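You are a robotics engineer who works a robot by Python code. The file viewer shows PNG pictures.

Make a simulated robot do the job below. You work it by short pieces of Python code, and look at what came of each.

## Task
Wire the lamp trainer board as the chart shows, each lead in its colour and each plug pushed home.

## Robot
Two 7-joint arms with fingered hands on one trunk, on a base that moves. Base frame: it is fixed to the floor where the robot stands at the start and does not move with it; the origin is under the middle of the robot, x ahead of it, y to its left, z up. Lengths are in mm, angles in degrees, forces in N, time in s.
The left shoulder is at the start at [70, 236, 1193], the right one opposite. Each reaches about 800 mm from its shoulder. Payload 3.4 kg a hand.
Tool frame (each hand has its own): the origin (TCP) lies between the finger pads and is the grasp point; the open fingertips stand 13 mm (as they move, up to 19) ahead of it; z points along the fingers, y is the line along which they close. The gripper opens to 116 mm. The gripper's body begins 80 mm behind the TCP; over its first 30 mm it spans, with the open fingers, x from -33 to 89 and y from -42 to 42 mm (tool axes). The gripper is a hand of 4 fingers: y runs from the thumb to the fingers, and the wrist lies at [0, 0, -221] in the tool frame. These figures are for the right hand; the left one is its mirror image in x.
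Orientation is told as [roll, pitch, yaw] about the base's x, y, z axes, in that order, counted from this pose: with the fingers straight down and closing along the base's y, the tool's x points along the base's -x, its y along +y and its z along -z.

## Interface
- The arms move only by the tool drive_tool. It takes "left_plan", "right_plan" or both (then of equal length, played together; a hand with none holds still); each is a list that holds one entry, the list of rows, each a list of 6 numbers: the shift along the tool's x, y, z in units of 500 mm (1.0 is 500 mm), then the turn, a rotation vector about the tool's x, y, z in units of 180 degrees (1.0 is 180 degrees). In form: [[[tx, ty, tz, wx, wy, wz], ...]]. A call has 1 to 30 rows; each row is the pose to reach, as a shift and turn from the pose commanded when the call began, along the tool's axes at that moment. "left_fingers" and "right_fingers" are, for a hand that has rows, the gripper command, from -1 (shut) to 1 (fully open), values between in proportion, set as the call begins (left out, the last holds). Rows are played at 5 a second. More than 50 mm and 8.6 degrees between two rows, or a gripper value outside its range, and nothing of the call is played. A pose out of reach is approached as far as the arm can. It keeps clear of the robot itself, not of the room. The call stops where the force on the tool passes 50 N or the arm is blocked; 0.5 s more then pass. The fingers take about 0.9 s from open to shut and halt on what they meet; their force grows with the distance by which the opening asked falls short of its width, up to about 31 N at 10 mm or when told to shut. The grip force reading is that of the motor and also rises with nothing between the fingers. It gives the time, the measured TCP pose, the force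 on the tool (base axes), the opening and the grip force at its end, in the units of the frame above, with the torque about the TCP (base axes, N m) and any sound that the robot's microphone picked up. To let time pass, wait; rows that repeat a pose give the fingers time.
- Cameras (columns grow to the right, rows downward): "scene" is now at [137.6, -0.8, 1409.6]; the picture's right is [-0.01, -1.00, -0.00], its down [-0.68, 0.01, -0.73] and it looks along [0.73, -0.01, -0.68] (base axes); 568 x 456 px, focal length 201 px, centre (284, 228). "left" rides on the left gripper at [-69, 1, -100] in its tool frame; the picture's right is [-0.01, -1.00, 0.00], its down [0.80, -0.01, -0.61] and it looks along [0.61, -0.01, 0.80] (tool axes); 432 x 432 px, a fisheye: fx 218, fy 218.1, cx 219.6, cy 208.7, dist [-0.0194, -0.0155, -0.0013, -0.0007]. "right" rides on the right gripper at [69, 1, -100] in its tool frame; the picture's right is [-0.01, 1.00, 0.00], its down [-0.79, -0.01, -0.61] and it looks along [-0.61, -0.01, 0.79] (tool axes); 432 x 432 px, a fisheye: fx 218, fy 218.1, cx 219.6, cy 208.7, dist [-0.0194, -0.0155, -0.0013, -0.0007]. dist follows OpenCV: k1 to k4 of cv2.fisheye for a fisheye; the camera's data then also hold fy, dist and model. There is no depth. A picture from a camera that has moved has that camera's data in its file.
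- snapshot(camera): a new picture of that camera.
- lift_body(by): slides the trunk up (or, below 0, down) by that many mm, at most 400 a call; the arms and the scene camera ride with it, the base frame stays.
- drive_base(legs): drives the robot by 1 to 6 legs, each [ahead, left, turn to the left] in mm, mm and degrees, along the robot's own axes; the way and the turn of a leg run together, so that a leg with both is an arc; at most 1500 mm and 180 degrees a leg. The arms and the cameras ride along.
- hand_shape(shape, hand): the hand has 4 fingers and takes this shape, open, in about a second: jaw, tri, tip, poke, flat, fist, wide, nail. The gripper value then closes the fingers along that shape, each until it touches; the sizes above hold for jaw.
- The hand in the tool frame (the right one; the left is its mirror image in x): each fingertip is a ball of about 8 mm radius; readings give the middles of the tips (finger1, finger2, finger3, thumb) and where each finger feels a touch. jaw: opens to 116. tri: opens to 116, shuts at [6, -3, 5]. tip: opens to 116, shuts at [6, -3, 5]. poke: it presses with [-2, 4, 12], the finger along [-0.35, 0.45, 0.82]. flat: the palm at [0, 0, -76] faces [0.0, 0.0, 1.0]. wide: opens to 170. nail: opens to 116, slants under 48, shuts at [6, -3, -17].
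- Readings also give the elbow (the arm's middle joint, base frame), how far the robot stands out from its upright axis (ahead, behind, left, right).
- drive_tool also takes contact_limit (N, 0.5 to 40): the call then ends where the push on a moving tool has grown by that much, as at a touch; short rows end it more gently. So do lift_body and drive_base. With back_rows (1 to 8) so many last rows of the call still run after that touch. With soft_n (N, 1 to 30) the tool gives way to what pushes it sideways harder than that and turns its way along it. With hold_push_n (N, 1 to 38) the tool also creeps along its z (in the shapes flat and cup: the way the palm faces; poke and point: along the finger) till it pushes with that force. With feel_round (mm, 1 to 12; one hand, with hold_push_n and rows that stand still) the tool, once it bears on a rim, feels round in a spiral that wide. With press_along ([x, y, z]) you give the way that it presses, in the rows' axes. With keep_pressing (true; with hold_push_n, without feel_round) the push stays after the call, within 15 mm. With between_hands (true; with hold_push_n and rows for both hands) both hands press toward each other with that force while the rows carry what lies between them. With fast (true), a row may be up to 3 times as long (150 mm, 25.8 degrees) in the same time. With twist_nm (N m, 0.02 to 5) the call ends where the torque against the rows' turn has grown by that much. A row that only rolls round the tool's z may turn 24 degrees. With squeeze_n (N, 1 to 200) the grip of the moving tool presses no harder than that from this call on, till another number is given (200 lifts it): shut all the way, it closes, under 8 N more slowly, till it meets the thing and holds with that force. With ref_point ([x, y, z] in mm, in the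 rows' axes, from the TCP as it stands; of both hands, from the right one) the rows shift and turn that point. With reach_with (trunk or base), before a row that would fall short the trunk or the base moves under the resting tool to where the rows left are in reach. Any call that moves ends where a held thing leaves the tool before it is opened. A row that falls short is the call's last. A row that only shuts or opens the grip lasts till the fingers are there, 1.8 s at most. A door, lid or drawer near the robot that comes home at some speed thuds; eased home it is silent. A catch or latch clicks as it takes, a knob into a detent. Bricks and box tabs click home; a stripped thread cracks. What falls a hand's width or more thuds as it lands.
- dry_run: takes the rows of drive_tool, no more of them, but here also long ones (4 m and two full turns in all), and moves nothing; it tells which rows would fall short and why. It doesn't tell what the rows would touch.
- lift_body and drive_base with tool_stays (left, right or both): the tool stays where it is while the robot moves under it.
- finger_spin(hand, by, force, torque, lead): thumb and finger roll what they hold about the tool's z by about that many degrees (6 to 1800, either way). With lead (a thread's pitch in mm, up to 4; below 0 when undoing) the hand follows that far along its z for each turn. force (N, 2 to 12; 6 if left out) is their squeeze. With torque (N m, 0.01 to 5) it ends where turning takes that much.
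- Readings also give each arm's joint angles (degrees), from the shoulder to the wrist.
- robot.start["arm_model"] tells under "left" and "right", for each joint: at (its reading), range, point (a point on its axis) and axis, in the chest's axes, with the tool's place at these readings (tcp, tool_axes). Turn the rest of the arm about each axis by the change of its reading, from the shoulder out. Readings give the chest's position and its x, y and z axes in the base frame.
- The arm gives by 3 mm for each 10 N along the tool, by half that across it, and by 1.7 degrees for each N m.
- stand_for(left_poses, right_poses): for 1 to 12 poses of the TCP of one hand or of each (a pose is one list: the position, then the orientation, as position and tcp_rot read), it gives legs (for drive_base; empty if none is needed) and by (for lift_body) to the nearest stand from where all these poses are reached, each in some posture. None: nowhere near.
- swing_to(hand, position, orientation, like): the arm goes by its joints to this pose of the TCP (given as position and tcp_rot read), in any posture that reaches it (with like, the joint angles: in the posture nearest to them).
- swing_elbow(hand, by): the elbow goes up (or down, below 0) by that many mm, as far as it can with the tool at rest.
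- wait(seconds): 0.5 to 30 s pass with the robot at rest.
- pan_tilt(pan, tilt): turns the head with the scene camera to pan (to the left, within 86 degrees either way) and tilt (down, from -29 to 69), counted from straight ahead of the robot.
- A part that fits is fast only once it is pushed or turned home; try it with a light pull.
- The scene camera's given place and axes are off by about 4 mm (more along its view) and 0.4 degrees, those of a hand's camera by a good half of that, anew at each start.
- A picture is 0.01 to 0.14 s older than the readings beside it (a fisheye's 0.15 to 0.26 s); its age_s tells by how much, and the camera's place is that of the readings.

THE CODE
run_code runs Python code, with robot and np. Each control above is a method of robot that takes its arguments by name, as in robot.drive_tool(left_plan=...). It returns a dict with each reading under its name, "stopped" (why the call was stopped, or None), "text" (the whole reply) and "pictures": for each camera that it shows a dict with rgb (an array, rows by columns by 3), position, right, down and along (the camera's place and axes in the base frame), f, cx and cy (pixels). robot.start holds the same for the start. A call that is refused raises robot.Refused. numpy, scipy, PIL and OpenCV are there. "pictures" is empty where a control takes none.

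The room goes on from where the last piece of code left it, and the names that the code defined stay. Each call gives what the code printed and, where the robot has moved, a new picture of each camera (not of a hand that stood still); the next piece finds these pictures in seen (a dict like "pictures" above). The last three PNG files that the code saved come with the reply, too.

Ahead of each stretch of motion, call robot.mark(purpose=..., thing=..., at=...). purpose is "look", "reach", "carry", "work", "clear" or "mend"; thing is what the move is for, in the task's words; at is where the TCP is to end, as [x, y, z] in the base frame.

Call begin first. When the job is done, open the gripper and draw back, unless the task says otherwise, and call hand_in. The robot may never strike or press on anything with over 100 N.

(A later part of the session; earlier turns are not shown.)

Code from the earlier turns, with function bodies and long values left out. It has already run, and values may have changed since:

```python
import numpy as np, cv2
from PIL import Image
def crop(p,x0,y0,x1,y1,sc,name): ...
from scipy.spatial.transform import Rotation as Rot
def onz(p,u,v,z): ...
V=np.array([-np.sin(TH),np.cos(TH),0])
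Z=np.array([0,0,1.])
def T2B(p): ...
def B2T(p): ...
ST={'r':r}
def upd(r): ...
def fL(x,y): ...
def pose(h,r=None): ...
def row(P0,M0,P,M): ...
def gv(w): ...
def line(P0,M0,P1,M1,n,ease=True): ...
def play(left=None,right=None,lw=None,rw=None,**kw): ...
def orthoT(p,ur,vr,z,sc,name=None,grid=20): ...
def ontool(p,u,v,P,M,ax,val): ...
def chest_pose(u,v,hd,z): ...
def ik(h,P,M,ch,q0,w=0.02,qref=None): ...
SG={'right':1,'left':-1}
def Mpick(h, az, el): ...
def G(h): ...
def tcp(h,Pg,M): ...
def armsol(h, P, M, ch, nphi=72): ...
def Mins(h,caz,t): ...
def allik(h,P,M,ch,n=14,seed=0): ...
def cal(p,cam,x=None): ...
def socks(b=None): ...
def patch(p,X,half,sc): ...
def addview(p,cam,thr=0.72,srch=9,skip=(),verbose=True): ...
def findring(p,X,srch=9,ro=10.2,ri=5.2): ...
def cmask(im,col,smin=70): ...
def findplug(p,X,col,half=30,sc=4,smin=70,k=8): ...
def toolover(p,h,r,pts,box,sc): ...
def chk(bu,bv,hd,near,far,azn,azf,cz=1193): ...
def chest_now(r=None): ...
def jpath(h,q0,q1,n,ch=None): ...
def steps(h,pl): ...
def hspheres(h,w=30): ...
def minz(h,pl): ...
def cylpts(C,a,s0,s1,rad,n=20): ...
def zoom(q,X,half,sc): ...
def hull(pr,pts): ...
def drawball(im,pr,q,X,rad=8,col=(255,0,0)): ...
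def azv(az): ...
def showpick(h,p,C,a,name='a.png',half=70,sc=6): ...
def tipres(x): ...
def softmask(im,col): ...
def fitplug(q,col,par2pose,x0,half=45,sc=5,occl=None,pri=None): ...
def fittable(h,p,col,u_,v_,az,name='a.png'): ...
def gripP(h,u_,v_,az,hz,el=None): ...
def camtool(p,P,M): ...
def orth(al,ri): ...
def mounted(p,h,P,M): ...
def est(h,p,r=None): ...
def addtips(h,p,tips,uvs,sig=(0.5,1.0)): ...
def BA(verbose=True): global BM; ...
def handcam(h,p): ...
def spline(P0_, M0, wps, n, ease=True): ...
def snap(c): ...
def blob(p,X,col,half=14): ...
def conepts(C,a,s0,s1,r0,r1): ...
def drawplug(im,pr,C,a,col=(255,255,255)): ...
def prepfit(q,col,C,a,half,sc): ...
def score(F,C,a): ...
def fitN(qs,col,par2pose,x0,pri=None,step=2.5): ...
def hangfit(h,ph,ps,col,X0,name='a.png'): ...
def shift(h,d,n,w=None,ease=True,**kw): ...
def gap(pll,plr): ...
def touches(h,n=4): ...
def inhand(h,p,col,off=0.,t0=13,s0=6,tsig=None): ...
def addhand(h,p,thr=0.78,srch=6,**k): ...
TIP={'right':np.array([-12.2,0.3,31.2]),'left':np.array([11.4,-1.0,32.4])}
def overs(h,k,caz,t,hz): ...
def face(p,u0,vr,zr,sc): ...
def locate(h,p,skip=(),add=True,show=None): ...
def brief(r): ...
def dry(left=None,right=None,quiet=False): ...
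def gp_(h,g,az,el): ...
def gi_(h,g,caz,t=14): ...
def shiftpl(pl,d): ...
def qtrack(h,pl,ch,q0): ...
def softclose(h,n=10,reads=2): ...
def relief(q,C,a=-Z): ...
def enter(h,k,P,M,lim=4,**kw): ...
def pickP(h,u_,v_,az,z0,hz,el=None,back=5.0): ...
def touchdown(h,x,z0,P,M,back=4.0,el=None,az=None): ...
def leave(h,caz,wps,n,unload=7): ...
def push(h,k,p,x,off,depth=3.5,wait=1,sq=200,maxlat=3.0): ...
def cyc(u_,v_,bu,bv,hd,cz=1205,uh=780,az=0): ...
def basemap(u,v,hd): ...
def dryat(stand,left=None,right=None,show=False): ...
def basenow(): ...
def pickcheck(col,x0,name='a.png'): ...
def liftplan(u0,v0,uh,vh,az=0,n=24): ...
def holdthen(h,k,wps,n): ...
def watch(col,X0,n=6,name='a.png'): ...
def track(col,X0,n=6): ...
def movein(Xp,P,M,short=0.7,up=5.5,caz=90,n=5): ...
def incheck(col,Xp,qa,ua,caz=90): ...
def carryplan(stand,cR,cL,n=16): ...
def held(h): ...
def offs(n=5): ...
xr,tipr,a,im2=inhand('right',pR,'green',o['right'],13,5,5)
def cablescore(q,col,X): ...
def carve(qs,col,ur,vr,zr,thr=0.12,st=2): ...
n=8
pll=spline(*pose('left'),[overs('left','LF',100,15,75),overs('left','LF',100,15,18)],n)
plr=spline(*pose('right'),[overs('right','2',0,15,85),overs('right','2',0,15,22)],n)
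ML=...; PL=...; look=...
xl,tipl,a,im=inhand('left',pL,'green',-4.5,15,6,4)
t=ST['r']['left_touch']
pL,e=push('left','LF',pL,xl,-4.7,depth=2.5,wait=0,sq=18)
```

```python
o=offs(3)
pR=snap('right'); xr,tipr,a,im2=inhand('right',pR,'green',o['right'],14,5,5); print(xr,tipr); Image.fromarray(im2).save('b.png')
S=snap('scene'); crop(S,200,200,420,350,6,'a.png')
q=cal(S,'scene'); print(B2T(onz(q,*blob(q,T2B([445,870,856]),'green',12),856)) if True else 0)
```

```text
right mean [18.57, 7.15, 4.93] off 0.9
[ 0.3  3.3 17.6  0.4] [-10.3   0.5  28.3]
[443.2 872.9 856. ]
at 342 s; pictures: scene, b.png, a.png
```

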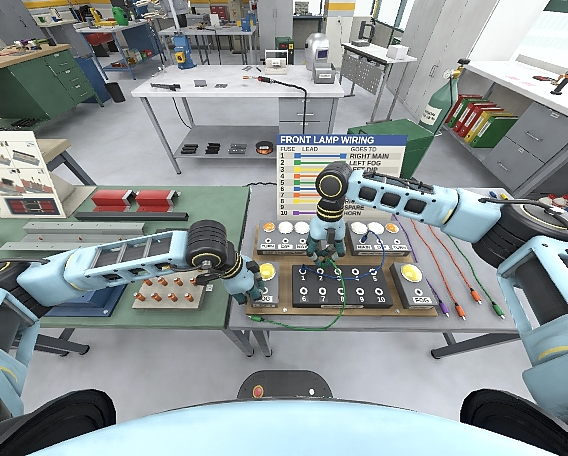

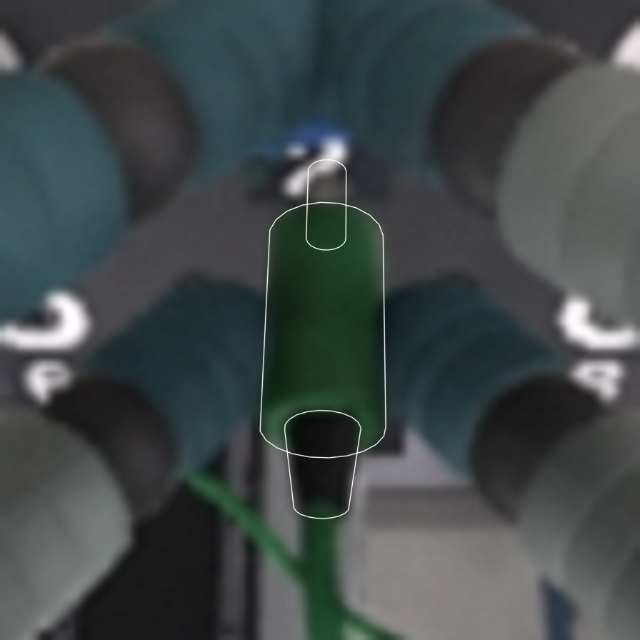

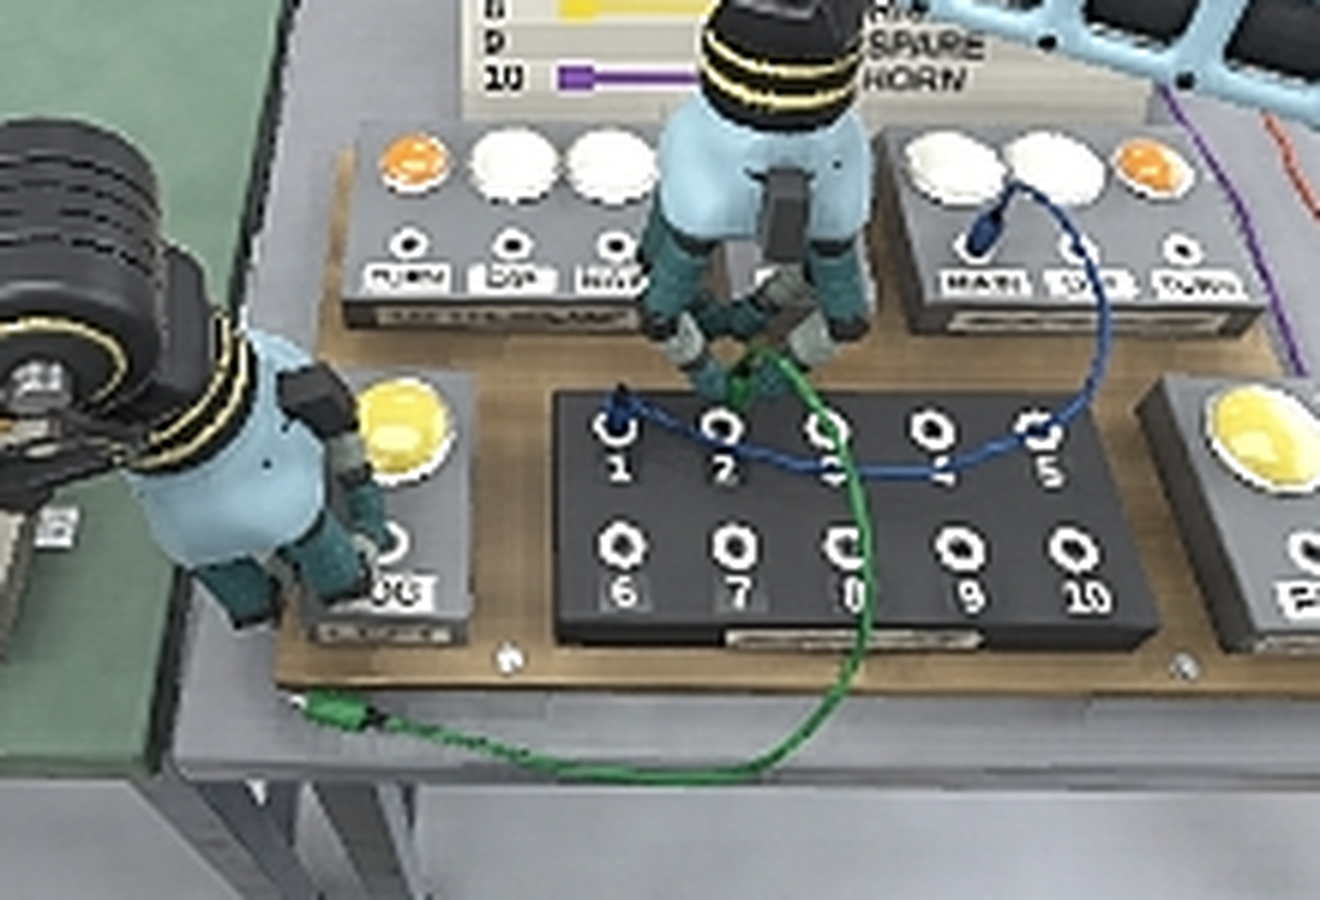

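```python
n=20
plr=spline(*pose('right'),[gp_('right',[556,705,1010],0,92),gp_('right',[585,745,1150],0,48),gp_('right',[640,785,1255],0,8),gp_('right',[663,797,1284],0,0)],n)
PL,ML=pose('left')
pll=spline(PL,ML,[(PL+Z*35+V*10,ML),gi_('left',[540,915,1010],96),gi_('left',[606,920,1000],90)],10); pll+= [pll[-1]]*(n-10)
print(steps('right',plr),steps('left',pll),gap(pll,plr))
ext=[gp_('right',[663,797,1385],0,0)]
print(dry(pll+[gi_('left',[606,797,982],90)],plr+ext))
```

```text
(np.float64(21.565571776235466), np.float64(6.077592635063873)) (np.float64(24.416493769279896), np.float64(1.6983535653037949)) ([131, 134, 138, 146, 156, 161, 161, 160, 159, 158, 153, 148, 144, 140, 134, 128, 123, 119, 116, 115], [175, 178, 183, 191, 199, 205, 209, 213, 218, 226, 232, 238, 245, 252, 260, 269, 279, 290, 302, 315])
right hand would fall short: row 10, 11, 12, 13, 14, 15, 16, 17, 18, 19, 20, 21 (row 10: joint 1, 7 at its end (1 is at the shoulder); short by 7.0 mm and 3.0 degrees; another posture of the arm reaches the last pose; with reach_with the robot looks for a place from which the rows are in reach)
False
at 342 s; pictures: scene
```

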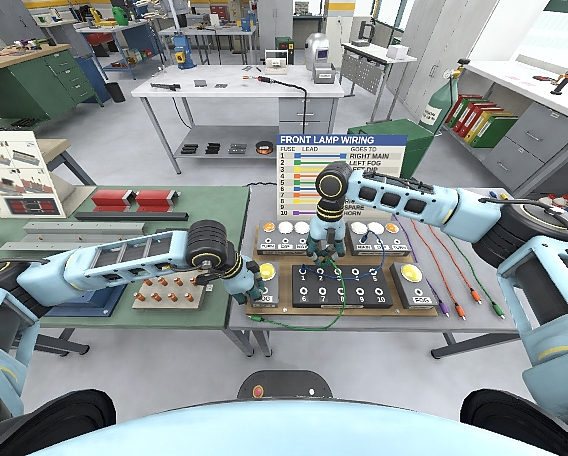

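```python
def rehang(az,hu=606,hv=797,n=20):
    gu,gv_=hu+57*np.cos(np.radians(az)),hv+57*np.sin(np.radians(az))
    plr=spline(*pose('right'),[gp_('right',[558,705,1010],az*0.3,92),gp_('right',[558+0.4*(gu-558),705+0.45*(gv_-705),1150],az*0.8,48),gp_('right',[gu-20,gv_-14,1255],az,8),gp_('right',[gu,gv_,1284],az,0)],n)
    return plr,[gp_('right',[gu,gv_,1385],az,0)]
for az in(15,25,35,45):
    plr,ext=rehang(az); print(az,steps('right',plr),min(gap(pll,plr)[0]),dry(pll+[gi_('left',[606,797,982],90)],plr+ext))
```

```text
15 (np.float64(22.171924191108317), np.float64(6.1053926496437585)) 113 True
25 (np.float64(21.967951111565284), np.float64(6.176013908199253)) 114 True
35 (np.float64(21.9389582037604), np.float64(6.326244015739947)) 113 True
45 (np.float64(22.24304757489236), np.float64(6.572849765509752)) 106 True
at 342 s; pictures: scene
```

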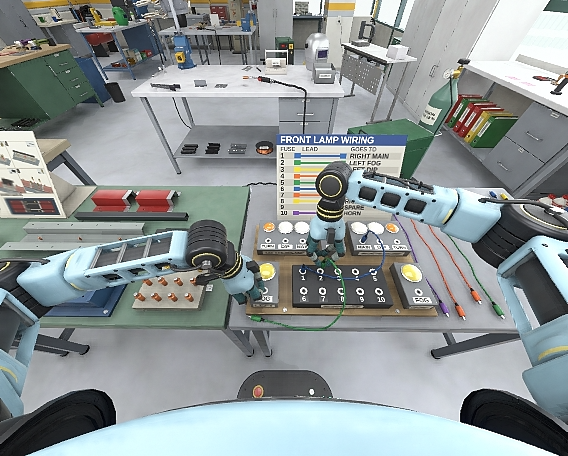

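```python
plr,ext=rehang(20)
robot.mark(purpose="mend",thing="green lead's dropped plug",at=list(ext[0][0]))
if dry(pll,plr):
    r=play(left=pll,right=plr,lw=30,contact_limit=None) if False else play(left=pll,right=plr,lw=30)
    S=snap('scene'); crop(S,200,170,420,330,6,'a.png')
```

```text
t 346.6 stopped None heard None
left G [603.9 918.9 999. ] F [-0.2, -0.4, 0.5] w 30.3 g 0.0 q [70, 50, -67, 110, -92, 89, 57] touch None
right G [ 659.4  817.6 1283.1] F [-0.4, -0.9, 0.0] w 2.9 g 12.1 q [82, 28, -66, 132, 10, -85, 160] touch [None, [-18.9, 7.4, 5.5], [-18.5, -6.7, 4.8], None]
at 348 s; pictures: scene, right, left, a.png
```

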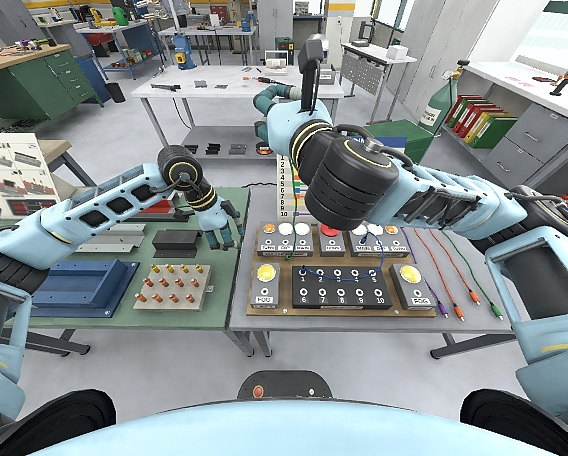

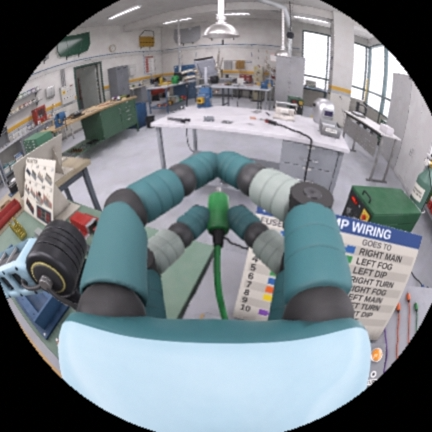

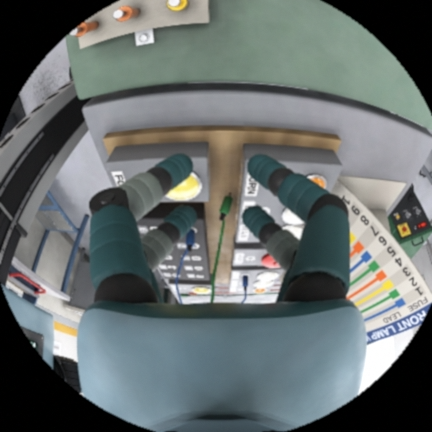

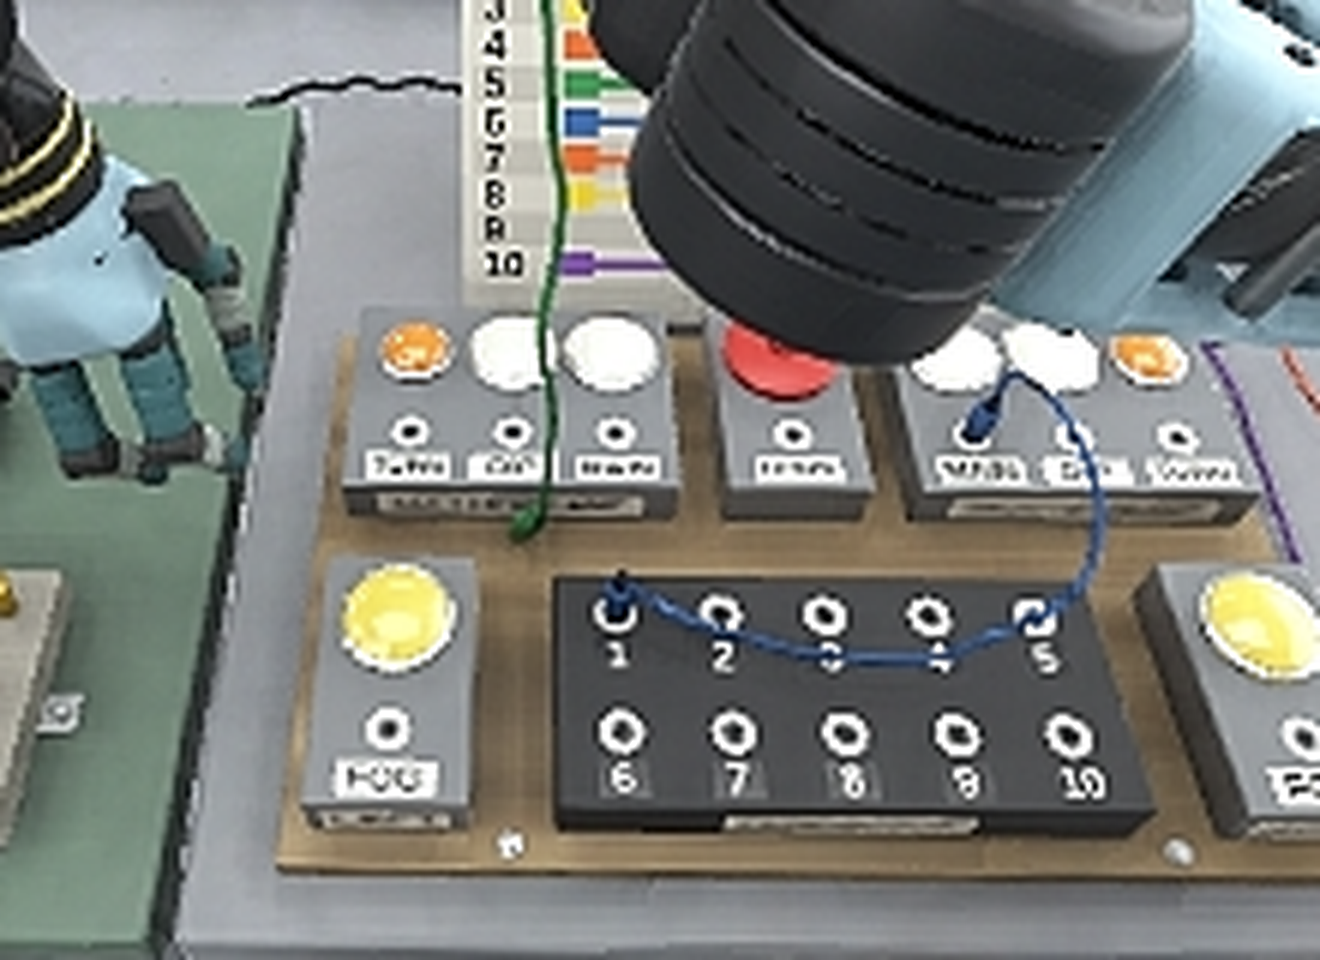

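```python
P,M=pose('right'); zs=[3,6,9,12,15,18,21,25,31,40,51,63,74,82,86,87]
plr=[(P+Z*a,M) for a in zs]
pll=holdthen('left',4,[gi_('left',[607,832,971],90)],len(zs))
if dry(pll,plr):
    r=play(left=pll,right=plr)
    X0=T2B([606,790,962]); ph=track('green',X0,6); crop(ph,120,140,320,320,4,'a.png')
```

```text
t 352.2 stopped None heard None
left G [608.  832.  969.7] F [0.2, -1.1, -0.3] w 30.3 g 0.0 q [70, 35, -73, 104, -99, 86, 65] touch None
right G [ 660.   816.9 1369.2] F [0.1, 0.3, -0.1] w 2.9 g 12.5 q [86, 19, -52, 123, 20, -89, 148] touch [None, [-19.1, 7.3, 4.7], [-18.3, -6.0, 5.0], None]
[[225.5, 230.7], [220.4, 235.1], [225.5, 231.7], [222.1, 233.2], [222.1, 233.1], [222.0, 233.1]]
at 354 s; pictures: scene, right, left, a.png
```

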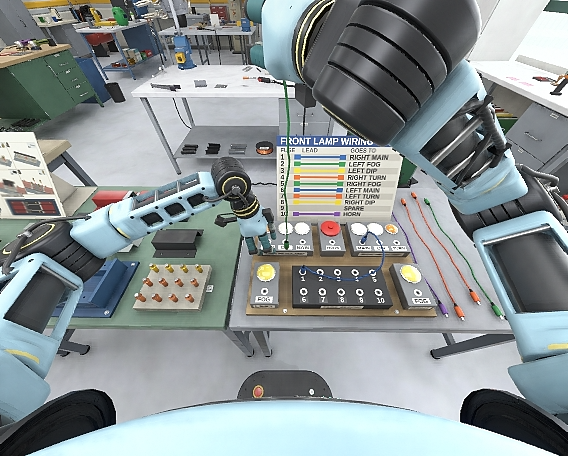

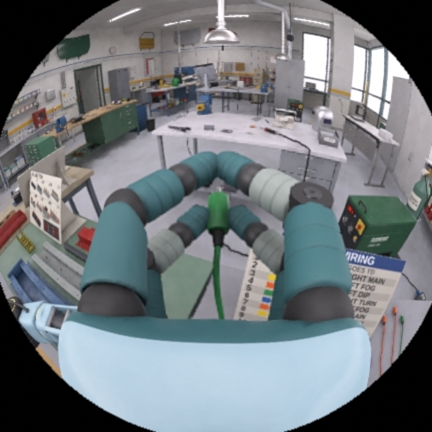

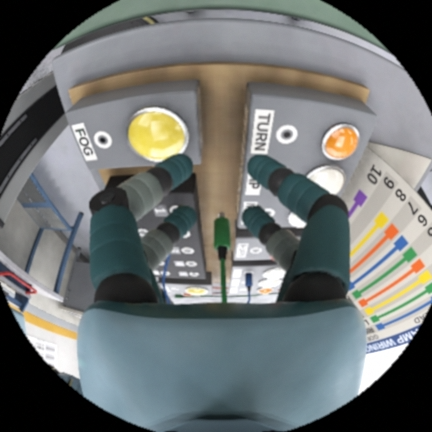

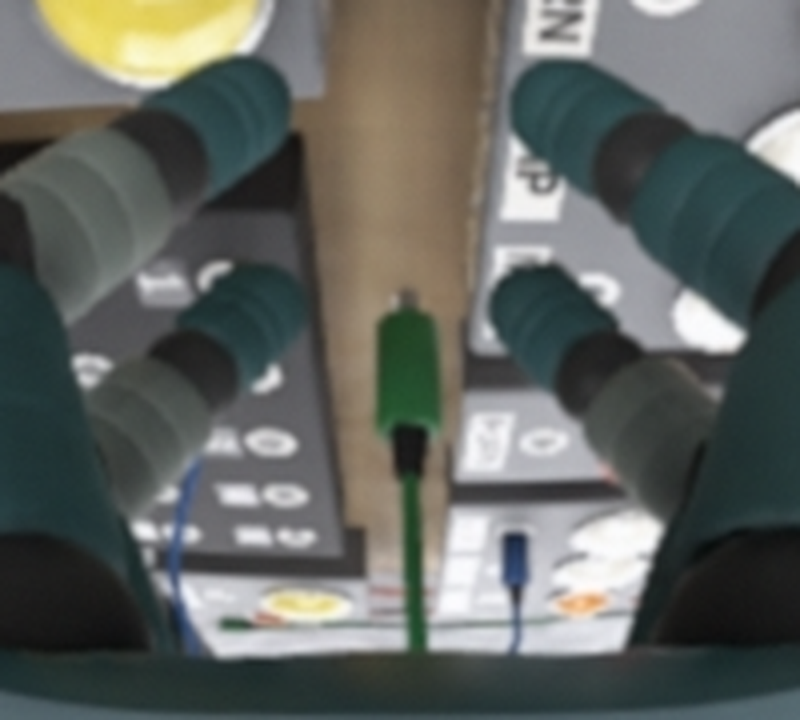

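```python
def settle(col,X0,first=3,maxn=12):
    upd(robot.wait(seconds=first)); last=[]
    for i in range(maxn):
        ph=snap('left'); q,P,M=handcam('left',ph); b=blob(q,X0,col,34); last.append(b); print(None if b is None else np.round(b,1).tolist(),end=' ')
        if len(last)>=3 and all(x is not None for x in last[-3:]) and np.ptp(last[-3:],axis=0).max()<0.6: break
        upd(robot.wait(seconds=0.5 if i%3<2 else 3))
    print(); return ph
ph=settle('green',X0); ps=snap('scene')
X,P,M=hangfit('left',ph,ps,'green',X0); qa,P,M=handcam('left',ph); ua=relief(qa,X); print(ua)
Pc,Mc=locate('left',ph,add=False)
```

```text
[222.1, 233.0] [222.1, 233.0] [222.2, 232.7] 
blob [611.2 795.2 959. ] [0.0, 0.0] fit [611.3 794.3 960.5] grip now [608.7 831.6 971. ]
[222.7 252.1]
rings ['LT', 'H', 'LF'] corr [-0.5 -0.1  0.2] [-0.02, -0.03, -0.05] rms px 0.1
at 358 s; pictures: scene, a.png
```

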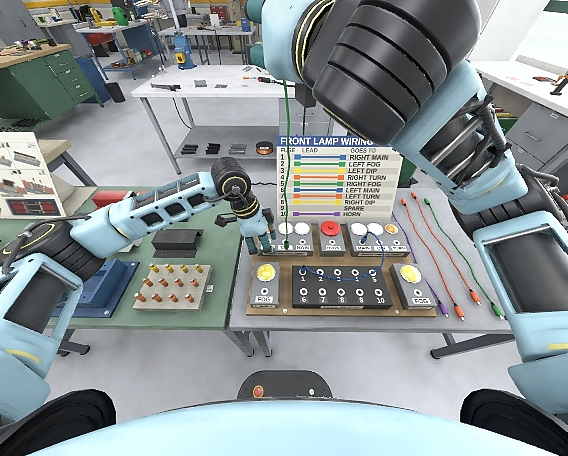

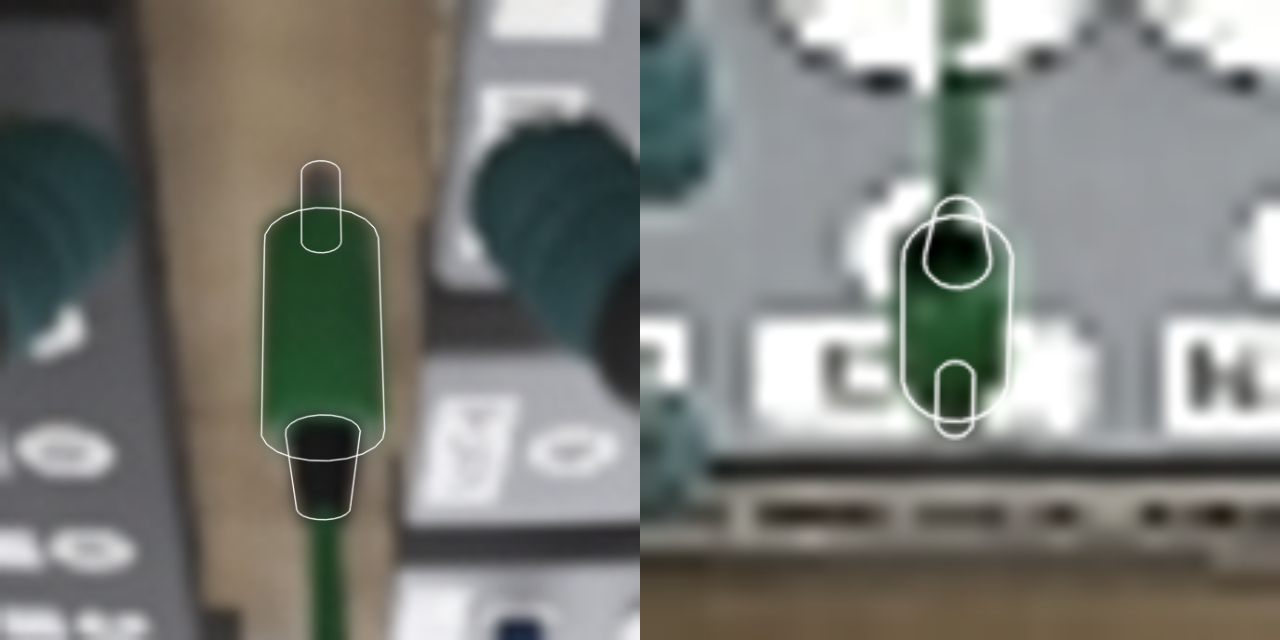

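```python
XP=T2B([611.2,795.2,959.6])
d=XP+Z*5.3-(P+M@G('left')); r=shift('left',d,5)
upd(robot.wait(seconds=0.5)); incheck('green',XP,qa,ua)
ph=snap('left'); Pc2,Mc2=locate('left',ph,add=False); print('moved (rings)',B2T(Pc2+Mc2@G('left')-Pc-Mc@G('left')),'wanted',B2T(d))
```

```text
t 359.6 stopped None heard None
left G [610.1 796.  964.8] F [0.5, 0.2, -0.1] w 30.3 g 0.0 q [70, 28, -74, 100, -101, 86, 68] touch None
right G [ 660.   816.7 1369.1] F [-0.2, 0.6, 0.4] w 2.9 g 11.7 q [86, 19, -52, 123, 20, -89, 148] touch [None, [-18.5, 7.0, 5.2], [-19.0, -7.6, 5.2], None]
sleeve px [221.3 234.5] tri [611.4 796.4 961.1] toward cam 0.7 side -1.2 s 3.7 grip [610.2 795.7 964.8]
 at known height: toward cam -1.7 s 5.2
 size fit: toward cam -7.8 s 9.1
rings ['LT', 'LF'] corr [-0.5 -0.2 -0.2] [-0.01, -0.02, -0.09] rms px 0.11
moved (rings) [  1.5 -36.1  -6.5] wanted [  2.5 -36.4  -6.1]
at 360 s; pictures: scene, left, a.png
```

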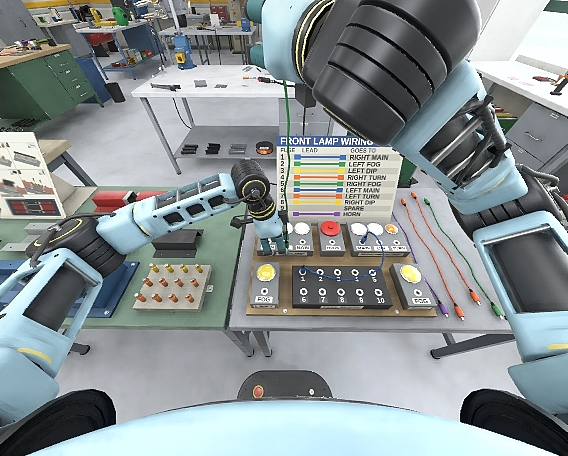

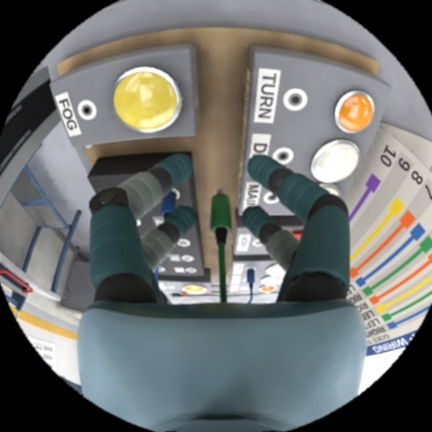

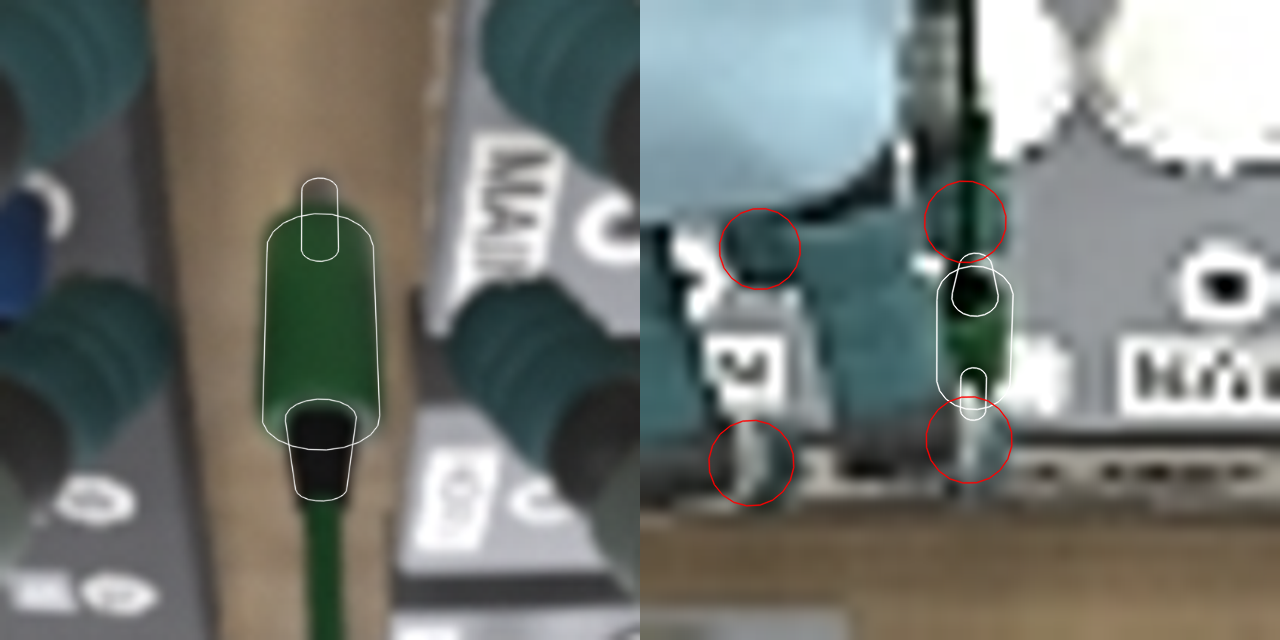

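```python
def softclose2(h,n=8,reads=6):
    r=upd(robot.drive_tool(**{h+'_plan':[[[0,0,0,0,0,0]]],h+'_fingers':-1},squeeze_n=n)); T_=[];C_=[]
    for i in range(reads+1):
        if i: r=upd(robot.wait(seconds=0.5))
        t=r.get(h+'_touch')
        if t and t[1] and t[2]: T_.append([abs(t[1][0]),abs(t[2][0])]); f=r[h+'_fingertips']; C_.append([abs(f[1][0]),abs(f[2][0])])
    T_=np.array(T_); off=(19-T_.mean())*2.1 if len(T_) else None
    print('grip',r[h+'_grasp_force'],'per read',np.round((19-T_.mean(1))*2.1,1).tolist() if len(T_) else None,'off',None if off is None else round(off,2),'tips x',np.mean(C_).round(2) if C_ else None); return off
offL=softclose2('left',8,6)
p=snap('left'); xl,tipl,a,im=inhand('left',p,'green',offL or 0,14,5,3); print(xl,tipl); Image.fromarray(im).save('a.png')
```

```text
grip 7.8 per read [-0.7, -0.1, -0.4, -0.1, -0.5, -0.3, -0.8] off -0.44 tips x 19.35
[ 0.8  2.7 14.9  0.9] [12.9  1.2 28.5]
at 365 s; pictures: scene, left, a.png
```

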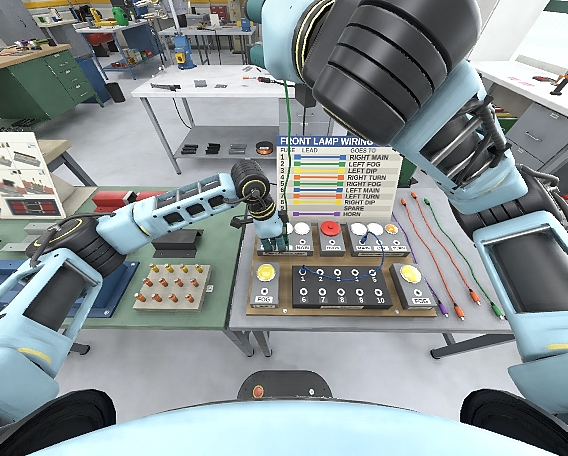

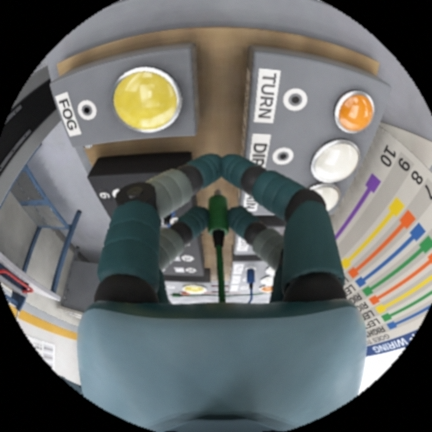

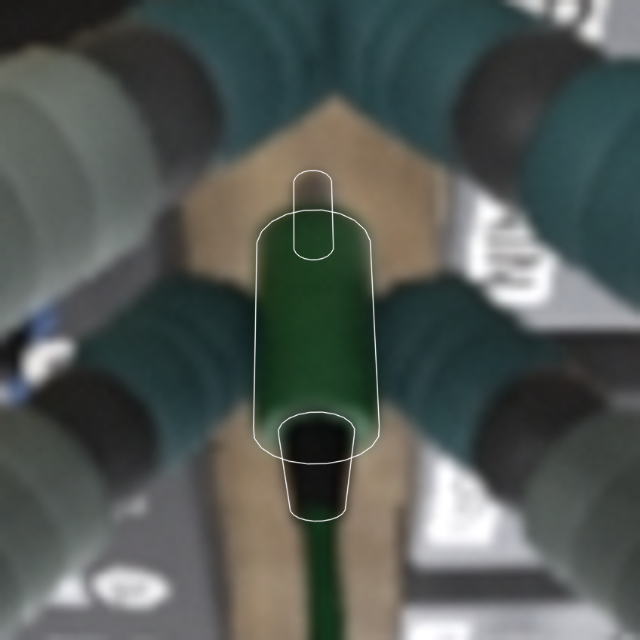

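```python
TIP['left']=tipl
n=22
plr=spline(*pose('right'),[gp_('right',[650,775,1290],18,12),gp_('right',[595,725,1165],13,52),gp_('right',[562,700,1040],3,95),overs('right','2',0,14,60),overs('right','2',0,14,22)],n)
pll=spline(*pose('left'),[gi_('left',[570,870,1000],93),gi_('left',[520,915,1015],97,13),gi_('left',[503,890,1000],100,12),overs('left','LF',100,10.5,50),overs('left','LF',100,10.5,18)],n)
print(steps('right',plr),steps('left',pll),gap(pll,plr))
robot.mark(purpose="carry",thing="green lead to fuse 2 and LEFT FOG",at=list(plr[-1][0]))
if dry(pll,plr) and max(gap(pll,plr)[1])<408:
    r=play(left=pll,right=plr)
    o=offs(3)
    pL,xl,PL,ML,im=look('left','green',o['left'],15,3); Image.fromarray(im).save('a.png'); print(B2T(PL+ML@TIP['left']-socks()['LF']))
    pR,xr,PR,MR,im=look('right','green',o['right'],15,3); Image.fromarray(im).save('b.png'); print(B2T(PR+MR@TIP['right']-socks()['2']))
    S=snap('scene'); crop(S,200,190,420,340,5,'t.png')
```

```text
(np.float64(23.99866435588893), np.float64(6.47141699053047)) (np.float64(17.30369268844904), np.float64(1.271836924592685)) ([117, 104, 95, 91, 92, 99, 109, 121, 136, 152, 165, 174, 176, 169, 160, 150, 136, 124, 119, 117, 116, 115], [385, 361, 339, 317, 298, 280, 266, 254, 247, 243, 242, 240, 236, 227, 216, 204, 188, 174, 167, 164, 163, 163])
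t 370.4 stopped None heard None
left G [503.2 852.2 941.3] F [0.3, 0.9, -0.3] w 3.7 g 7.9 q [64, 45, -77, 130, -108, 87, 91] touch [None, [18.5, 8.1, 4.1], [19.0, -5.7, 4.4], None]
right G [555.9 696.8 948.1] F [0.1, 0.0, 0.1] w 2.9 g 12.2 q [78, 34, -85, 98, 92, -96, 156] touch [None, [-18.8, 7.4, 5.3], [-18.8, -7.1, 5.8], None]
left mean [19.03, 7.02, 3.88] off -0.1
right mean [19.03, 6.95, 4.55] off -0.1
left x [ 0.5  2.4 18.4 -0.9] tip [11.2  0.1 27.7]
rings ['6', '7', 'LD', 'LT'] corr [ 0.3 -0.6 -0.2] [-0.01, 0.03, 0.01] rms px 0.06
[ 1.4  1.5 18.3]
right x [ 0.3  4.1 18.5  0.6] tip [-10.6   0.6  29.3]
rings ['3', '4', '5', '10', 'LM', 'LD', 'H', 'LF', 'RF'] corr [ 0.6 -0.6 -0.1] [-0.02, -0.03, 0.07] rms px 0.12
[-1.4 -2.2 22.6]
at 372 s; pictures: scene, right, left, a.png, b.png, t.png
```

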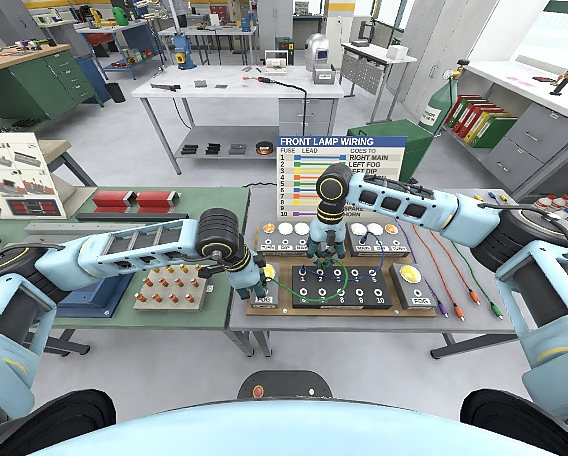

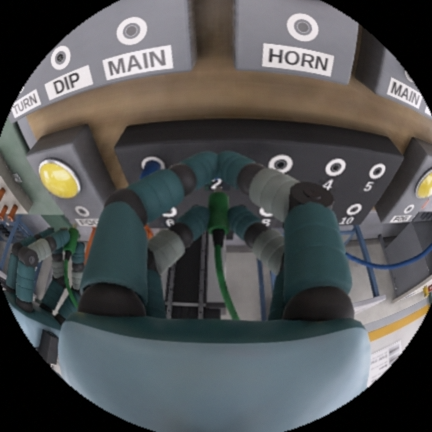

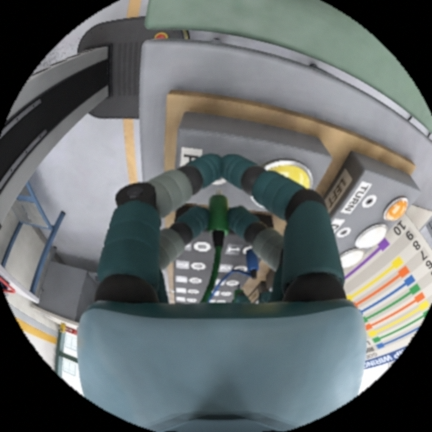

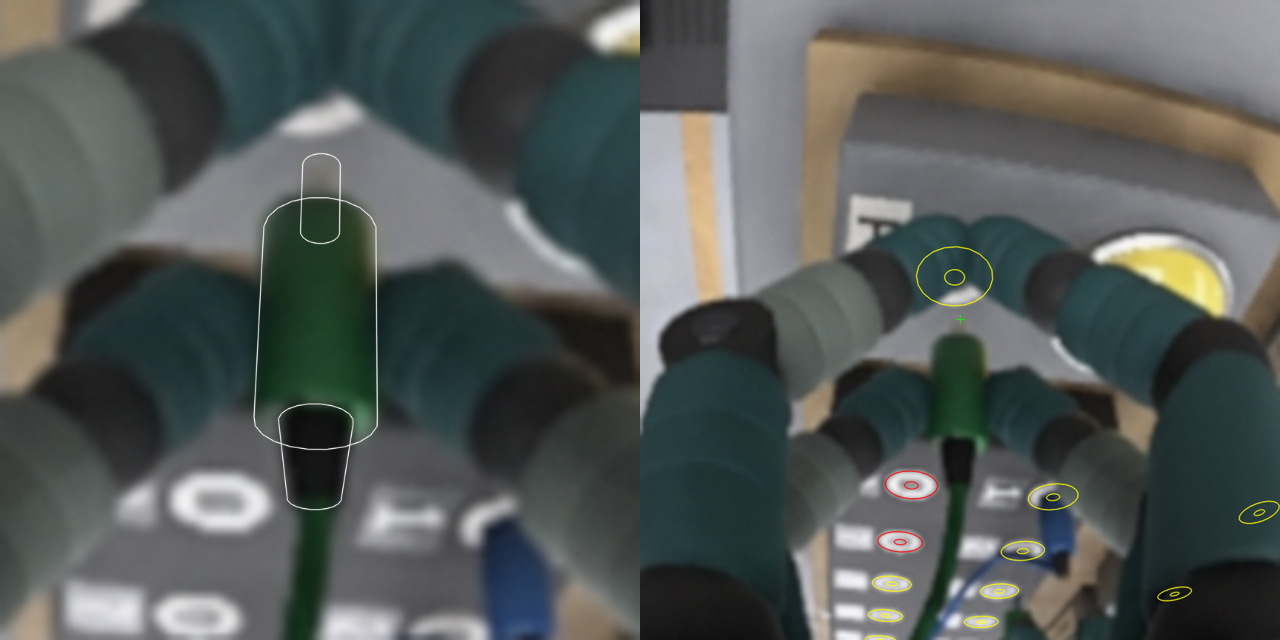

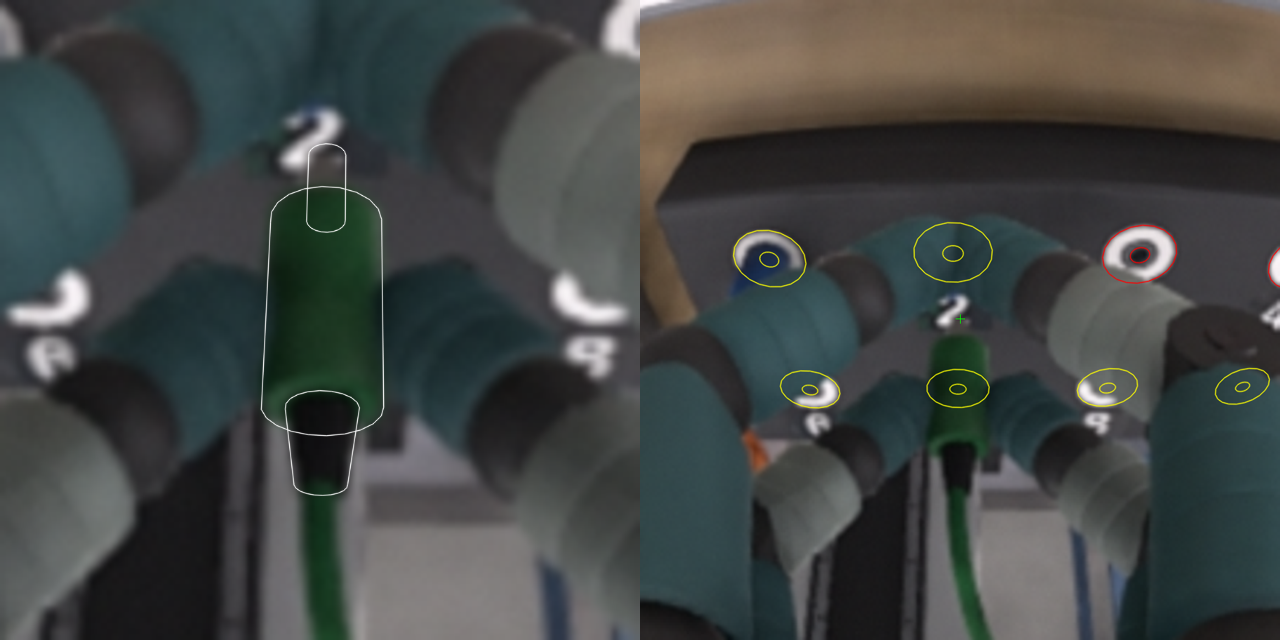

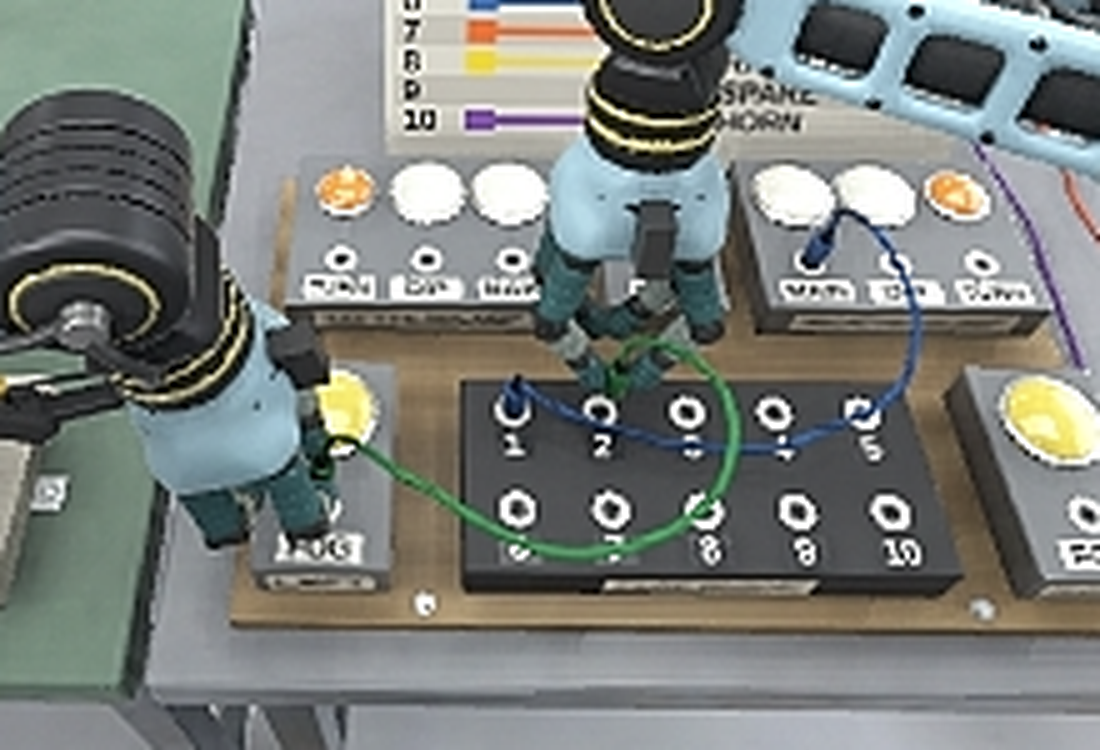

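```python
pL,e=enter('left','LF',PL,ML)
xl,tipl,a,im=inhand('left',pL,'green',0,16,3,4); print(xl,tipl); TIP['left']=tipl
P,M=locate('left',pL,add=False); print(B2T(P+M@tipl-socks()['LF']))
crop(pL,160,140,280,270,6,'a.png')
```

```text
t 374.7 stopped stopped in row 9 (left hand): the force on the tool changed by as much as was asked; the commanded pose now lies on the row's line, as far along as the tool got heard None
left G [501.7 850.4 920.9] F [-0.4, -1.4, 0.8] w 3.7 g 8.1 q [62, 44, -79, 129, -112, 85, 91] touch [None, [19.2, 7.4, 4.0], [18.8, -6.6, 2.9], None]
right G [555.9 696.8 948. ] F [-0.4, -0.3, -0.7] w 2.9 g 12.0 q [78, 34, -85, 98, 92, -96, 156] touch [None, [-18.7, 7.1, 4.2], [-19.5, -7.0, 5.4], None]
rings ['6', 'LD', 'LT'] corr [ 0.1 -0.8 -0.3] [-0.0, 0.02, -0.01] rms px 0.06
tip - socket [ 0.4 -0.7 -2.6]
[ 0.7  1.8 19.9 -2. ] [10.7 -0.2 26.8]
rings ['6', 'LD', 'LT'] corr [ 0.1 -0.8 -0.3] [-0.0, 0.02, -0.01] rms px 0.06
[ 0.6 -0.  -1.9]
at 375 s; pictures: scene, left, a.png
```

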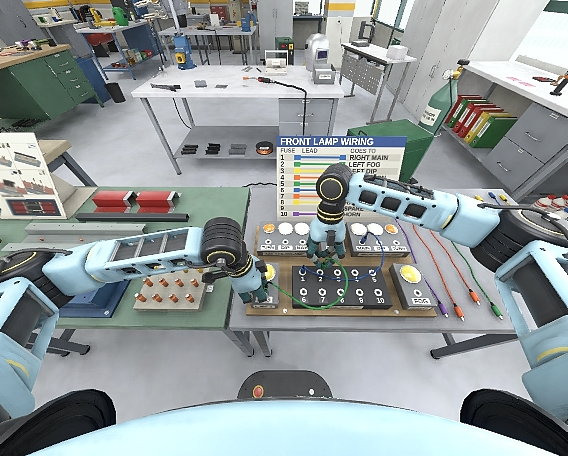

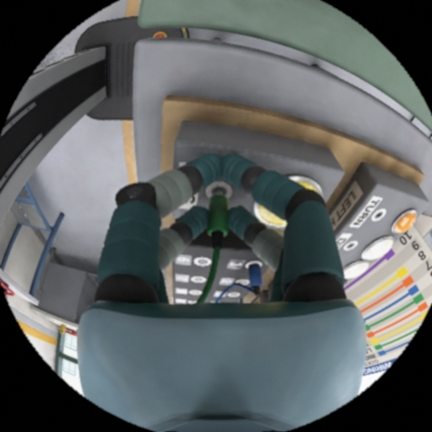

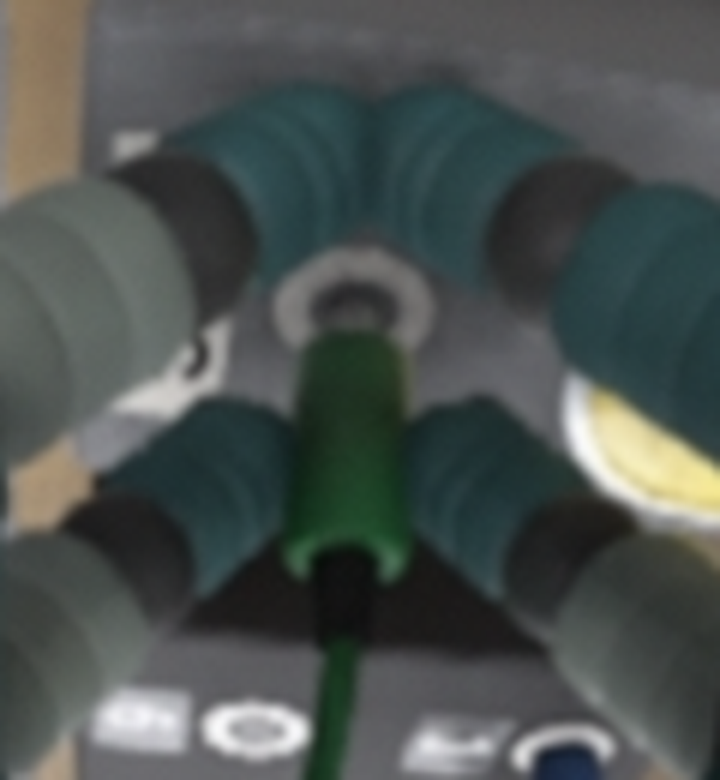

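```python
def upright(h,k,p,x,off,dt=0,down=1.0):
    P,M=locate(h,p,add=False); sg=SG[h]
    gt=np.array([-19.*sg+sg*off,x[0],4.3]); e=(P+M@gt-socks()[k])*[1,1,0]; print('grip off axis',B2T(e))
    P0_,M0=pose(h); g0=P0_+M0@gt; M1=M0@Rot.from_rotvec([0,sg*np.radians(dt),0]).as_matrix()   # dt>0 lifts the idle pair
    pl=line(P0_,M0,g0-e-Z*down-M1@gt,M1,3,False)
    print('idle dz',round(float((M1@[38*sg,0,0])[2]-(M0@[38*sg,0,0])[2]),1))
    return pl
pl=upright('left','LF',pL,xl,0,dt=4)
r=play(left=pl,contact_limit=6)
pL=snap('left'); xl,tipl,a,im=inhand('left',pL,'green',0,9,2,5); print(xl,tipl); TIP['left']=tipl
P,M=locate('left',pL,add=False); print(B2T(P+M@tipl-socks()['LF']),'t',np.degrees(np.arccos(-M[2,2])),'G',B2T(P+M@G('left')))
crop(pL,160,140,280,270,6,'a.png')
```

```text
rings ['6', 'LD', 'LT'] corr [ 0.1 -0.8 -0.3] [-0.0, 0.02, -0.01] rms px 0.06
grip off axis [ 0.4 -4.1  0. ]
idle dz 2.6
t 375.9 stopped None heard None
left G [502.2 853.  919.6] F [-0.4, -1.8, 2.0] w 3.7 g 8.1 q [63, 42, -80, 128, -111, 89, 92] touch [None, [18.8, 8.6, 3.3], [19.1, -5.8, 4.1], None]
right G [555.7 696.2 948.1] F [1.0, 0.4, 0.1] w 2.9 g 11.9 q [78, 34, -85, 98, 92, -96, 156] touch [None, [-18.8, 7.4, 4.2], [-18.7, -6.9, 4.9], None]
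[ 0.8  1.2  8.3 -1.5] [15.6  0.2 27.4]
rings ['LD', 'LT'] corr [-0.  -0.5  0.6] [-0.01, -0.02, -0.02] rms px 0.04
[ 0.7  0.1 -2.4] t 6.532482610921082 G [502.3 852.  920.3]
at 376 s; pictures: scene, left, a.png
```

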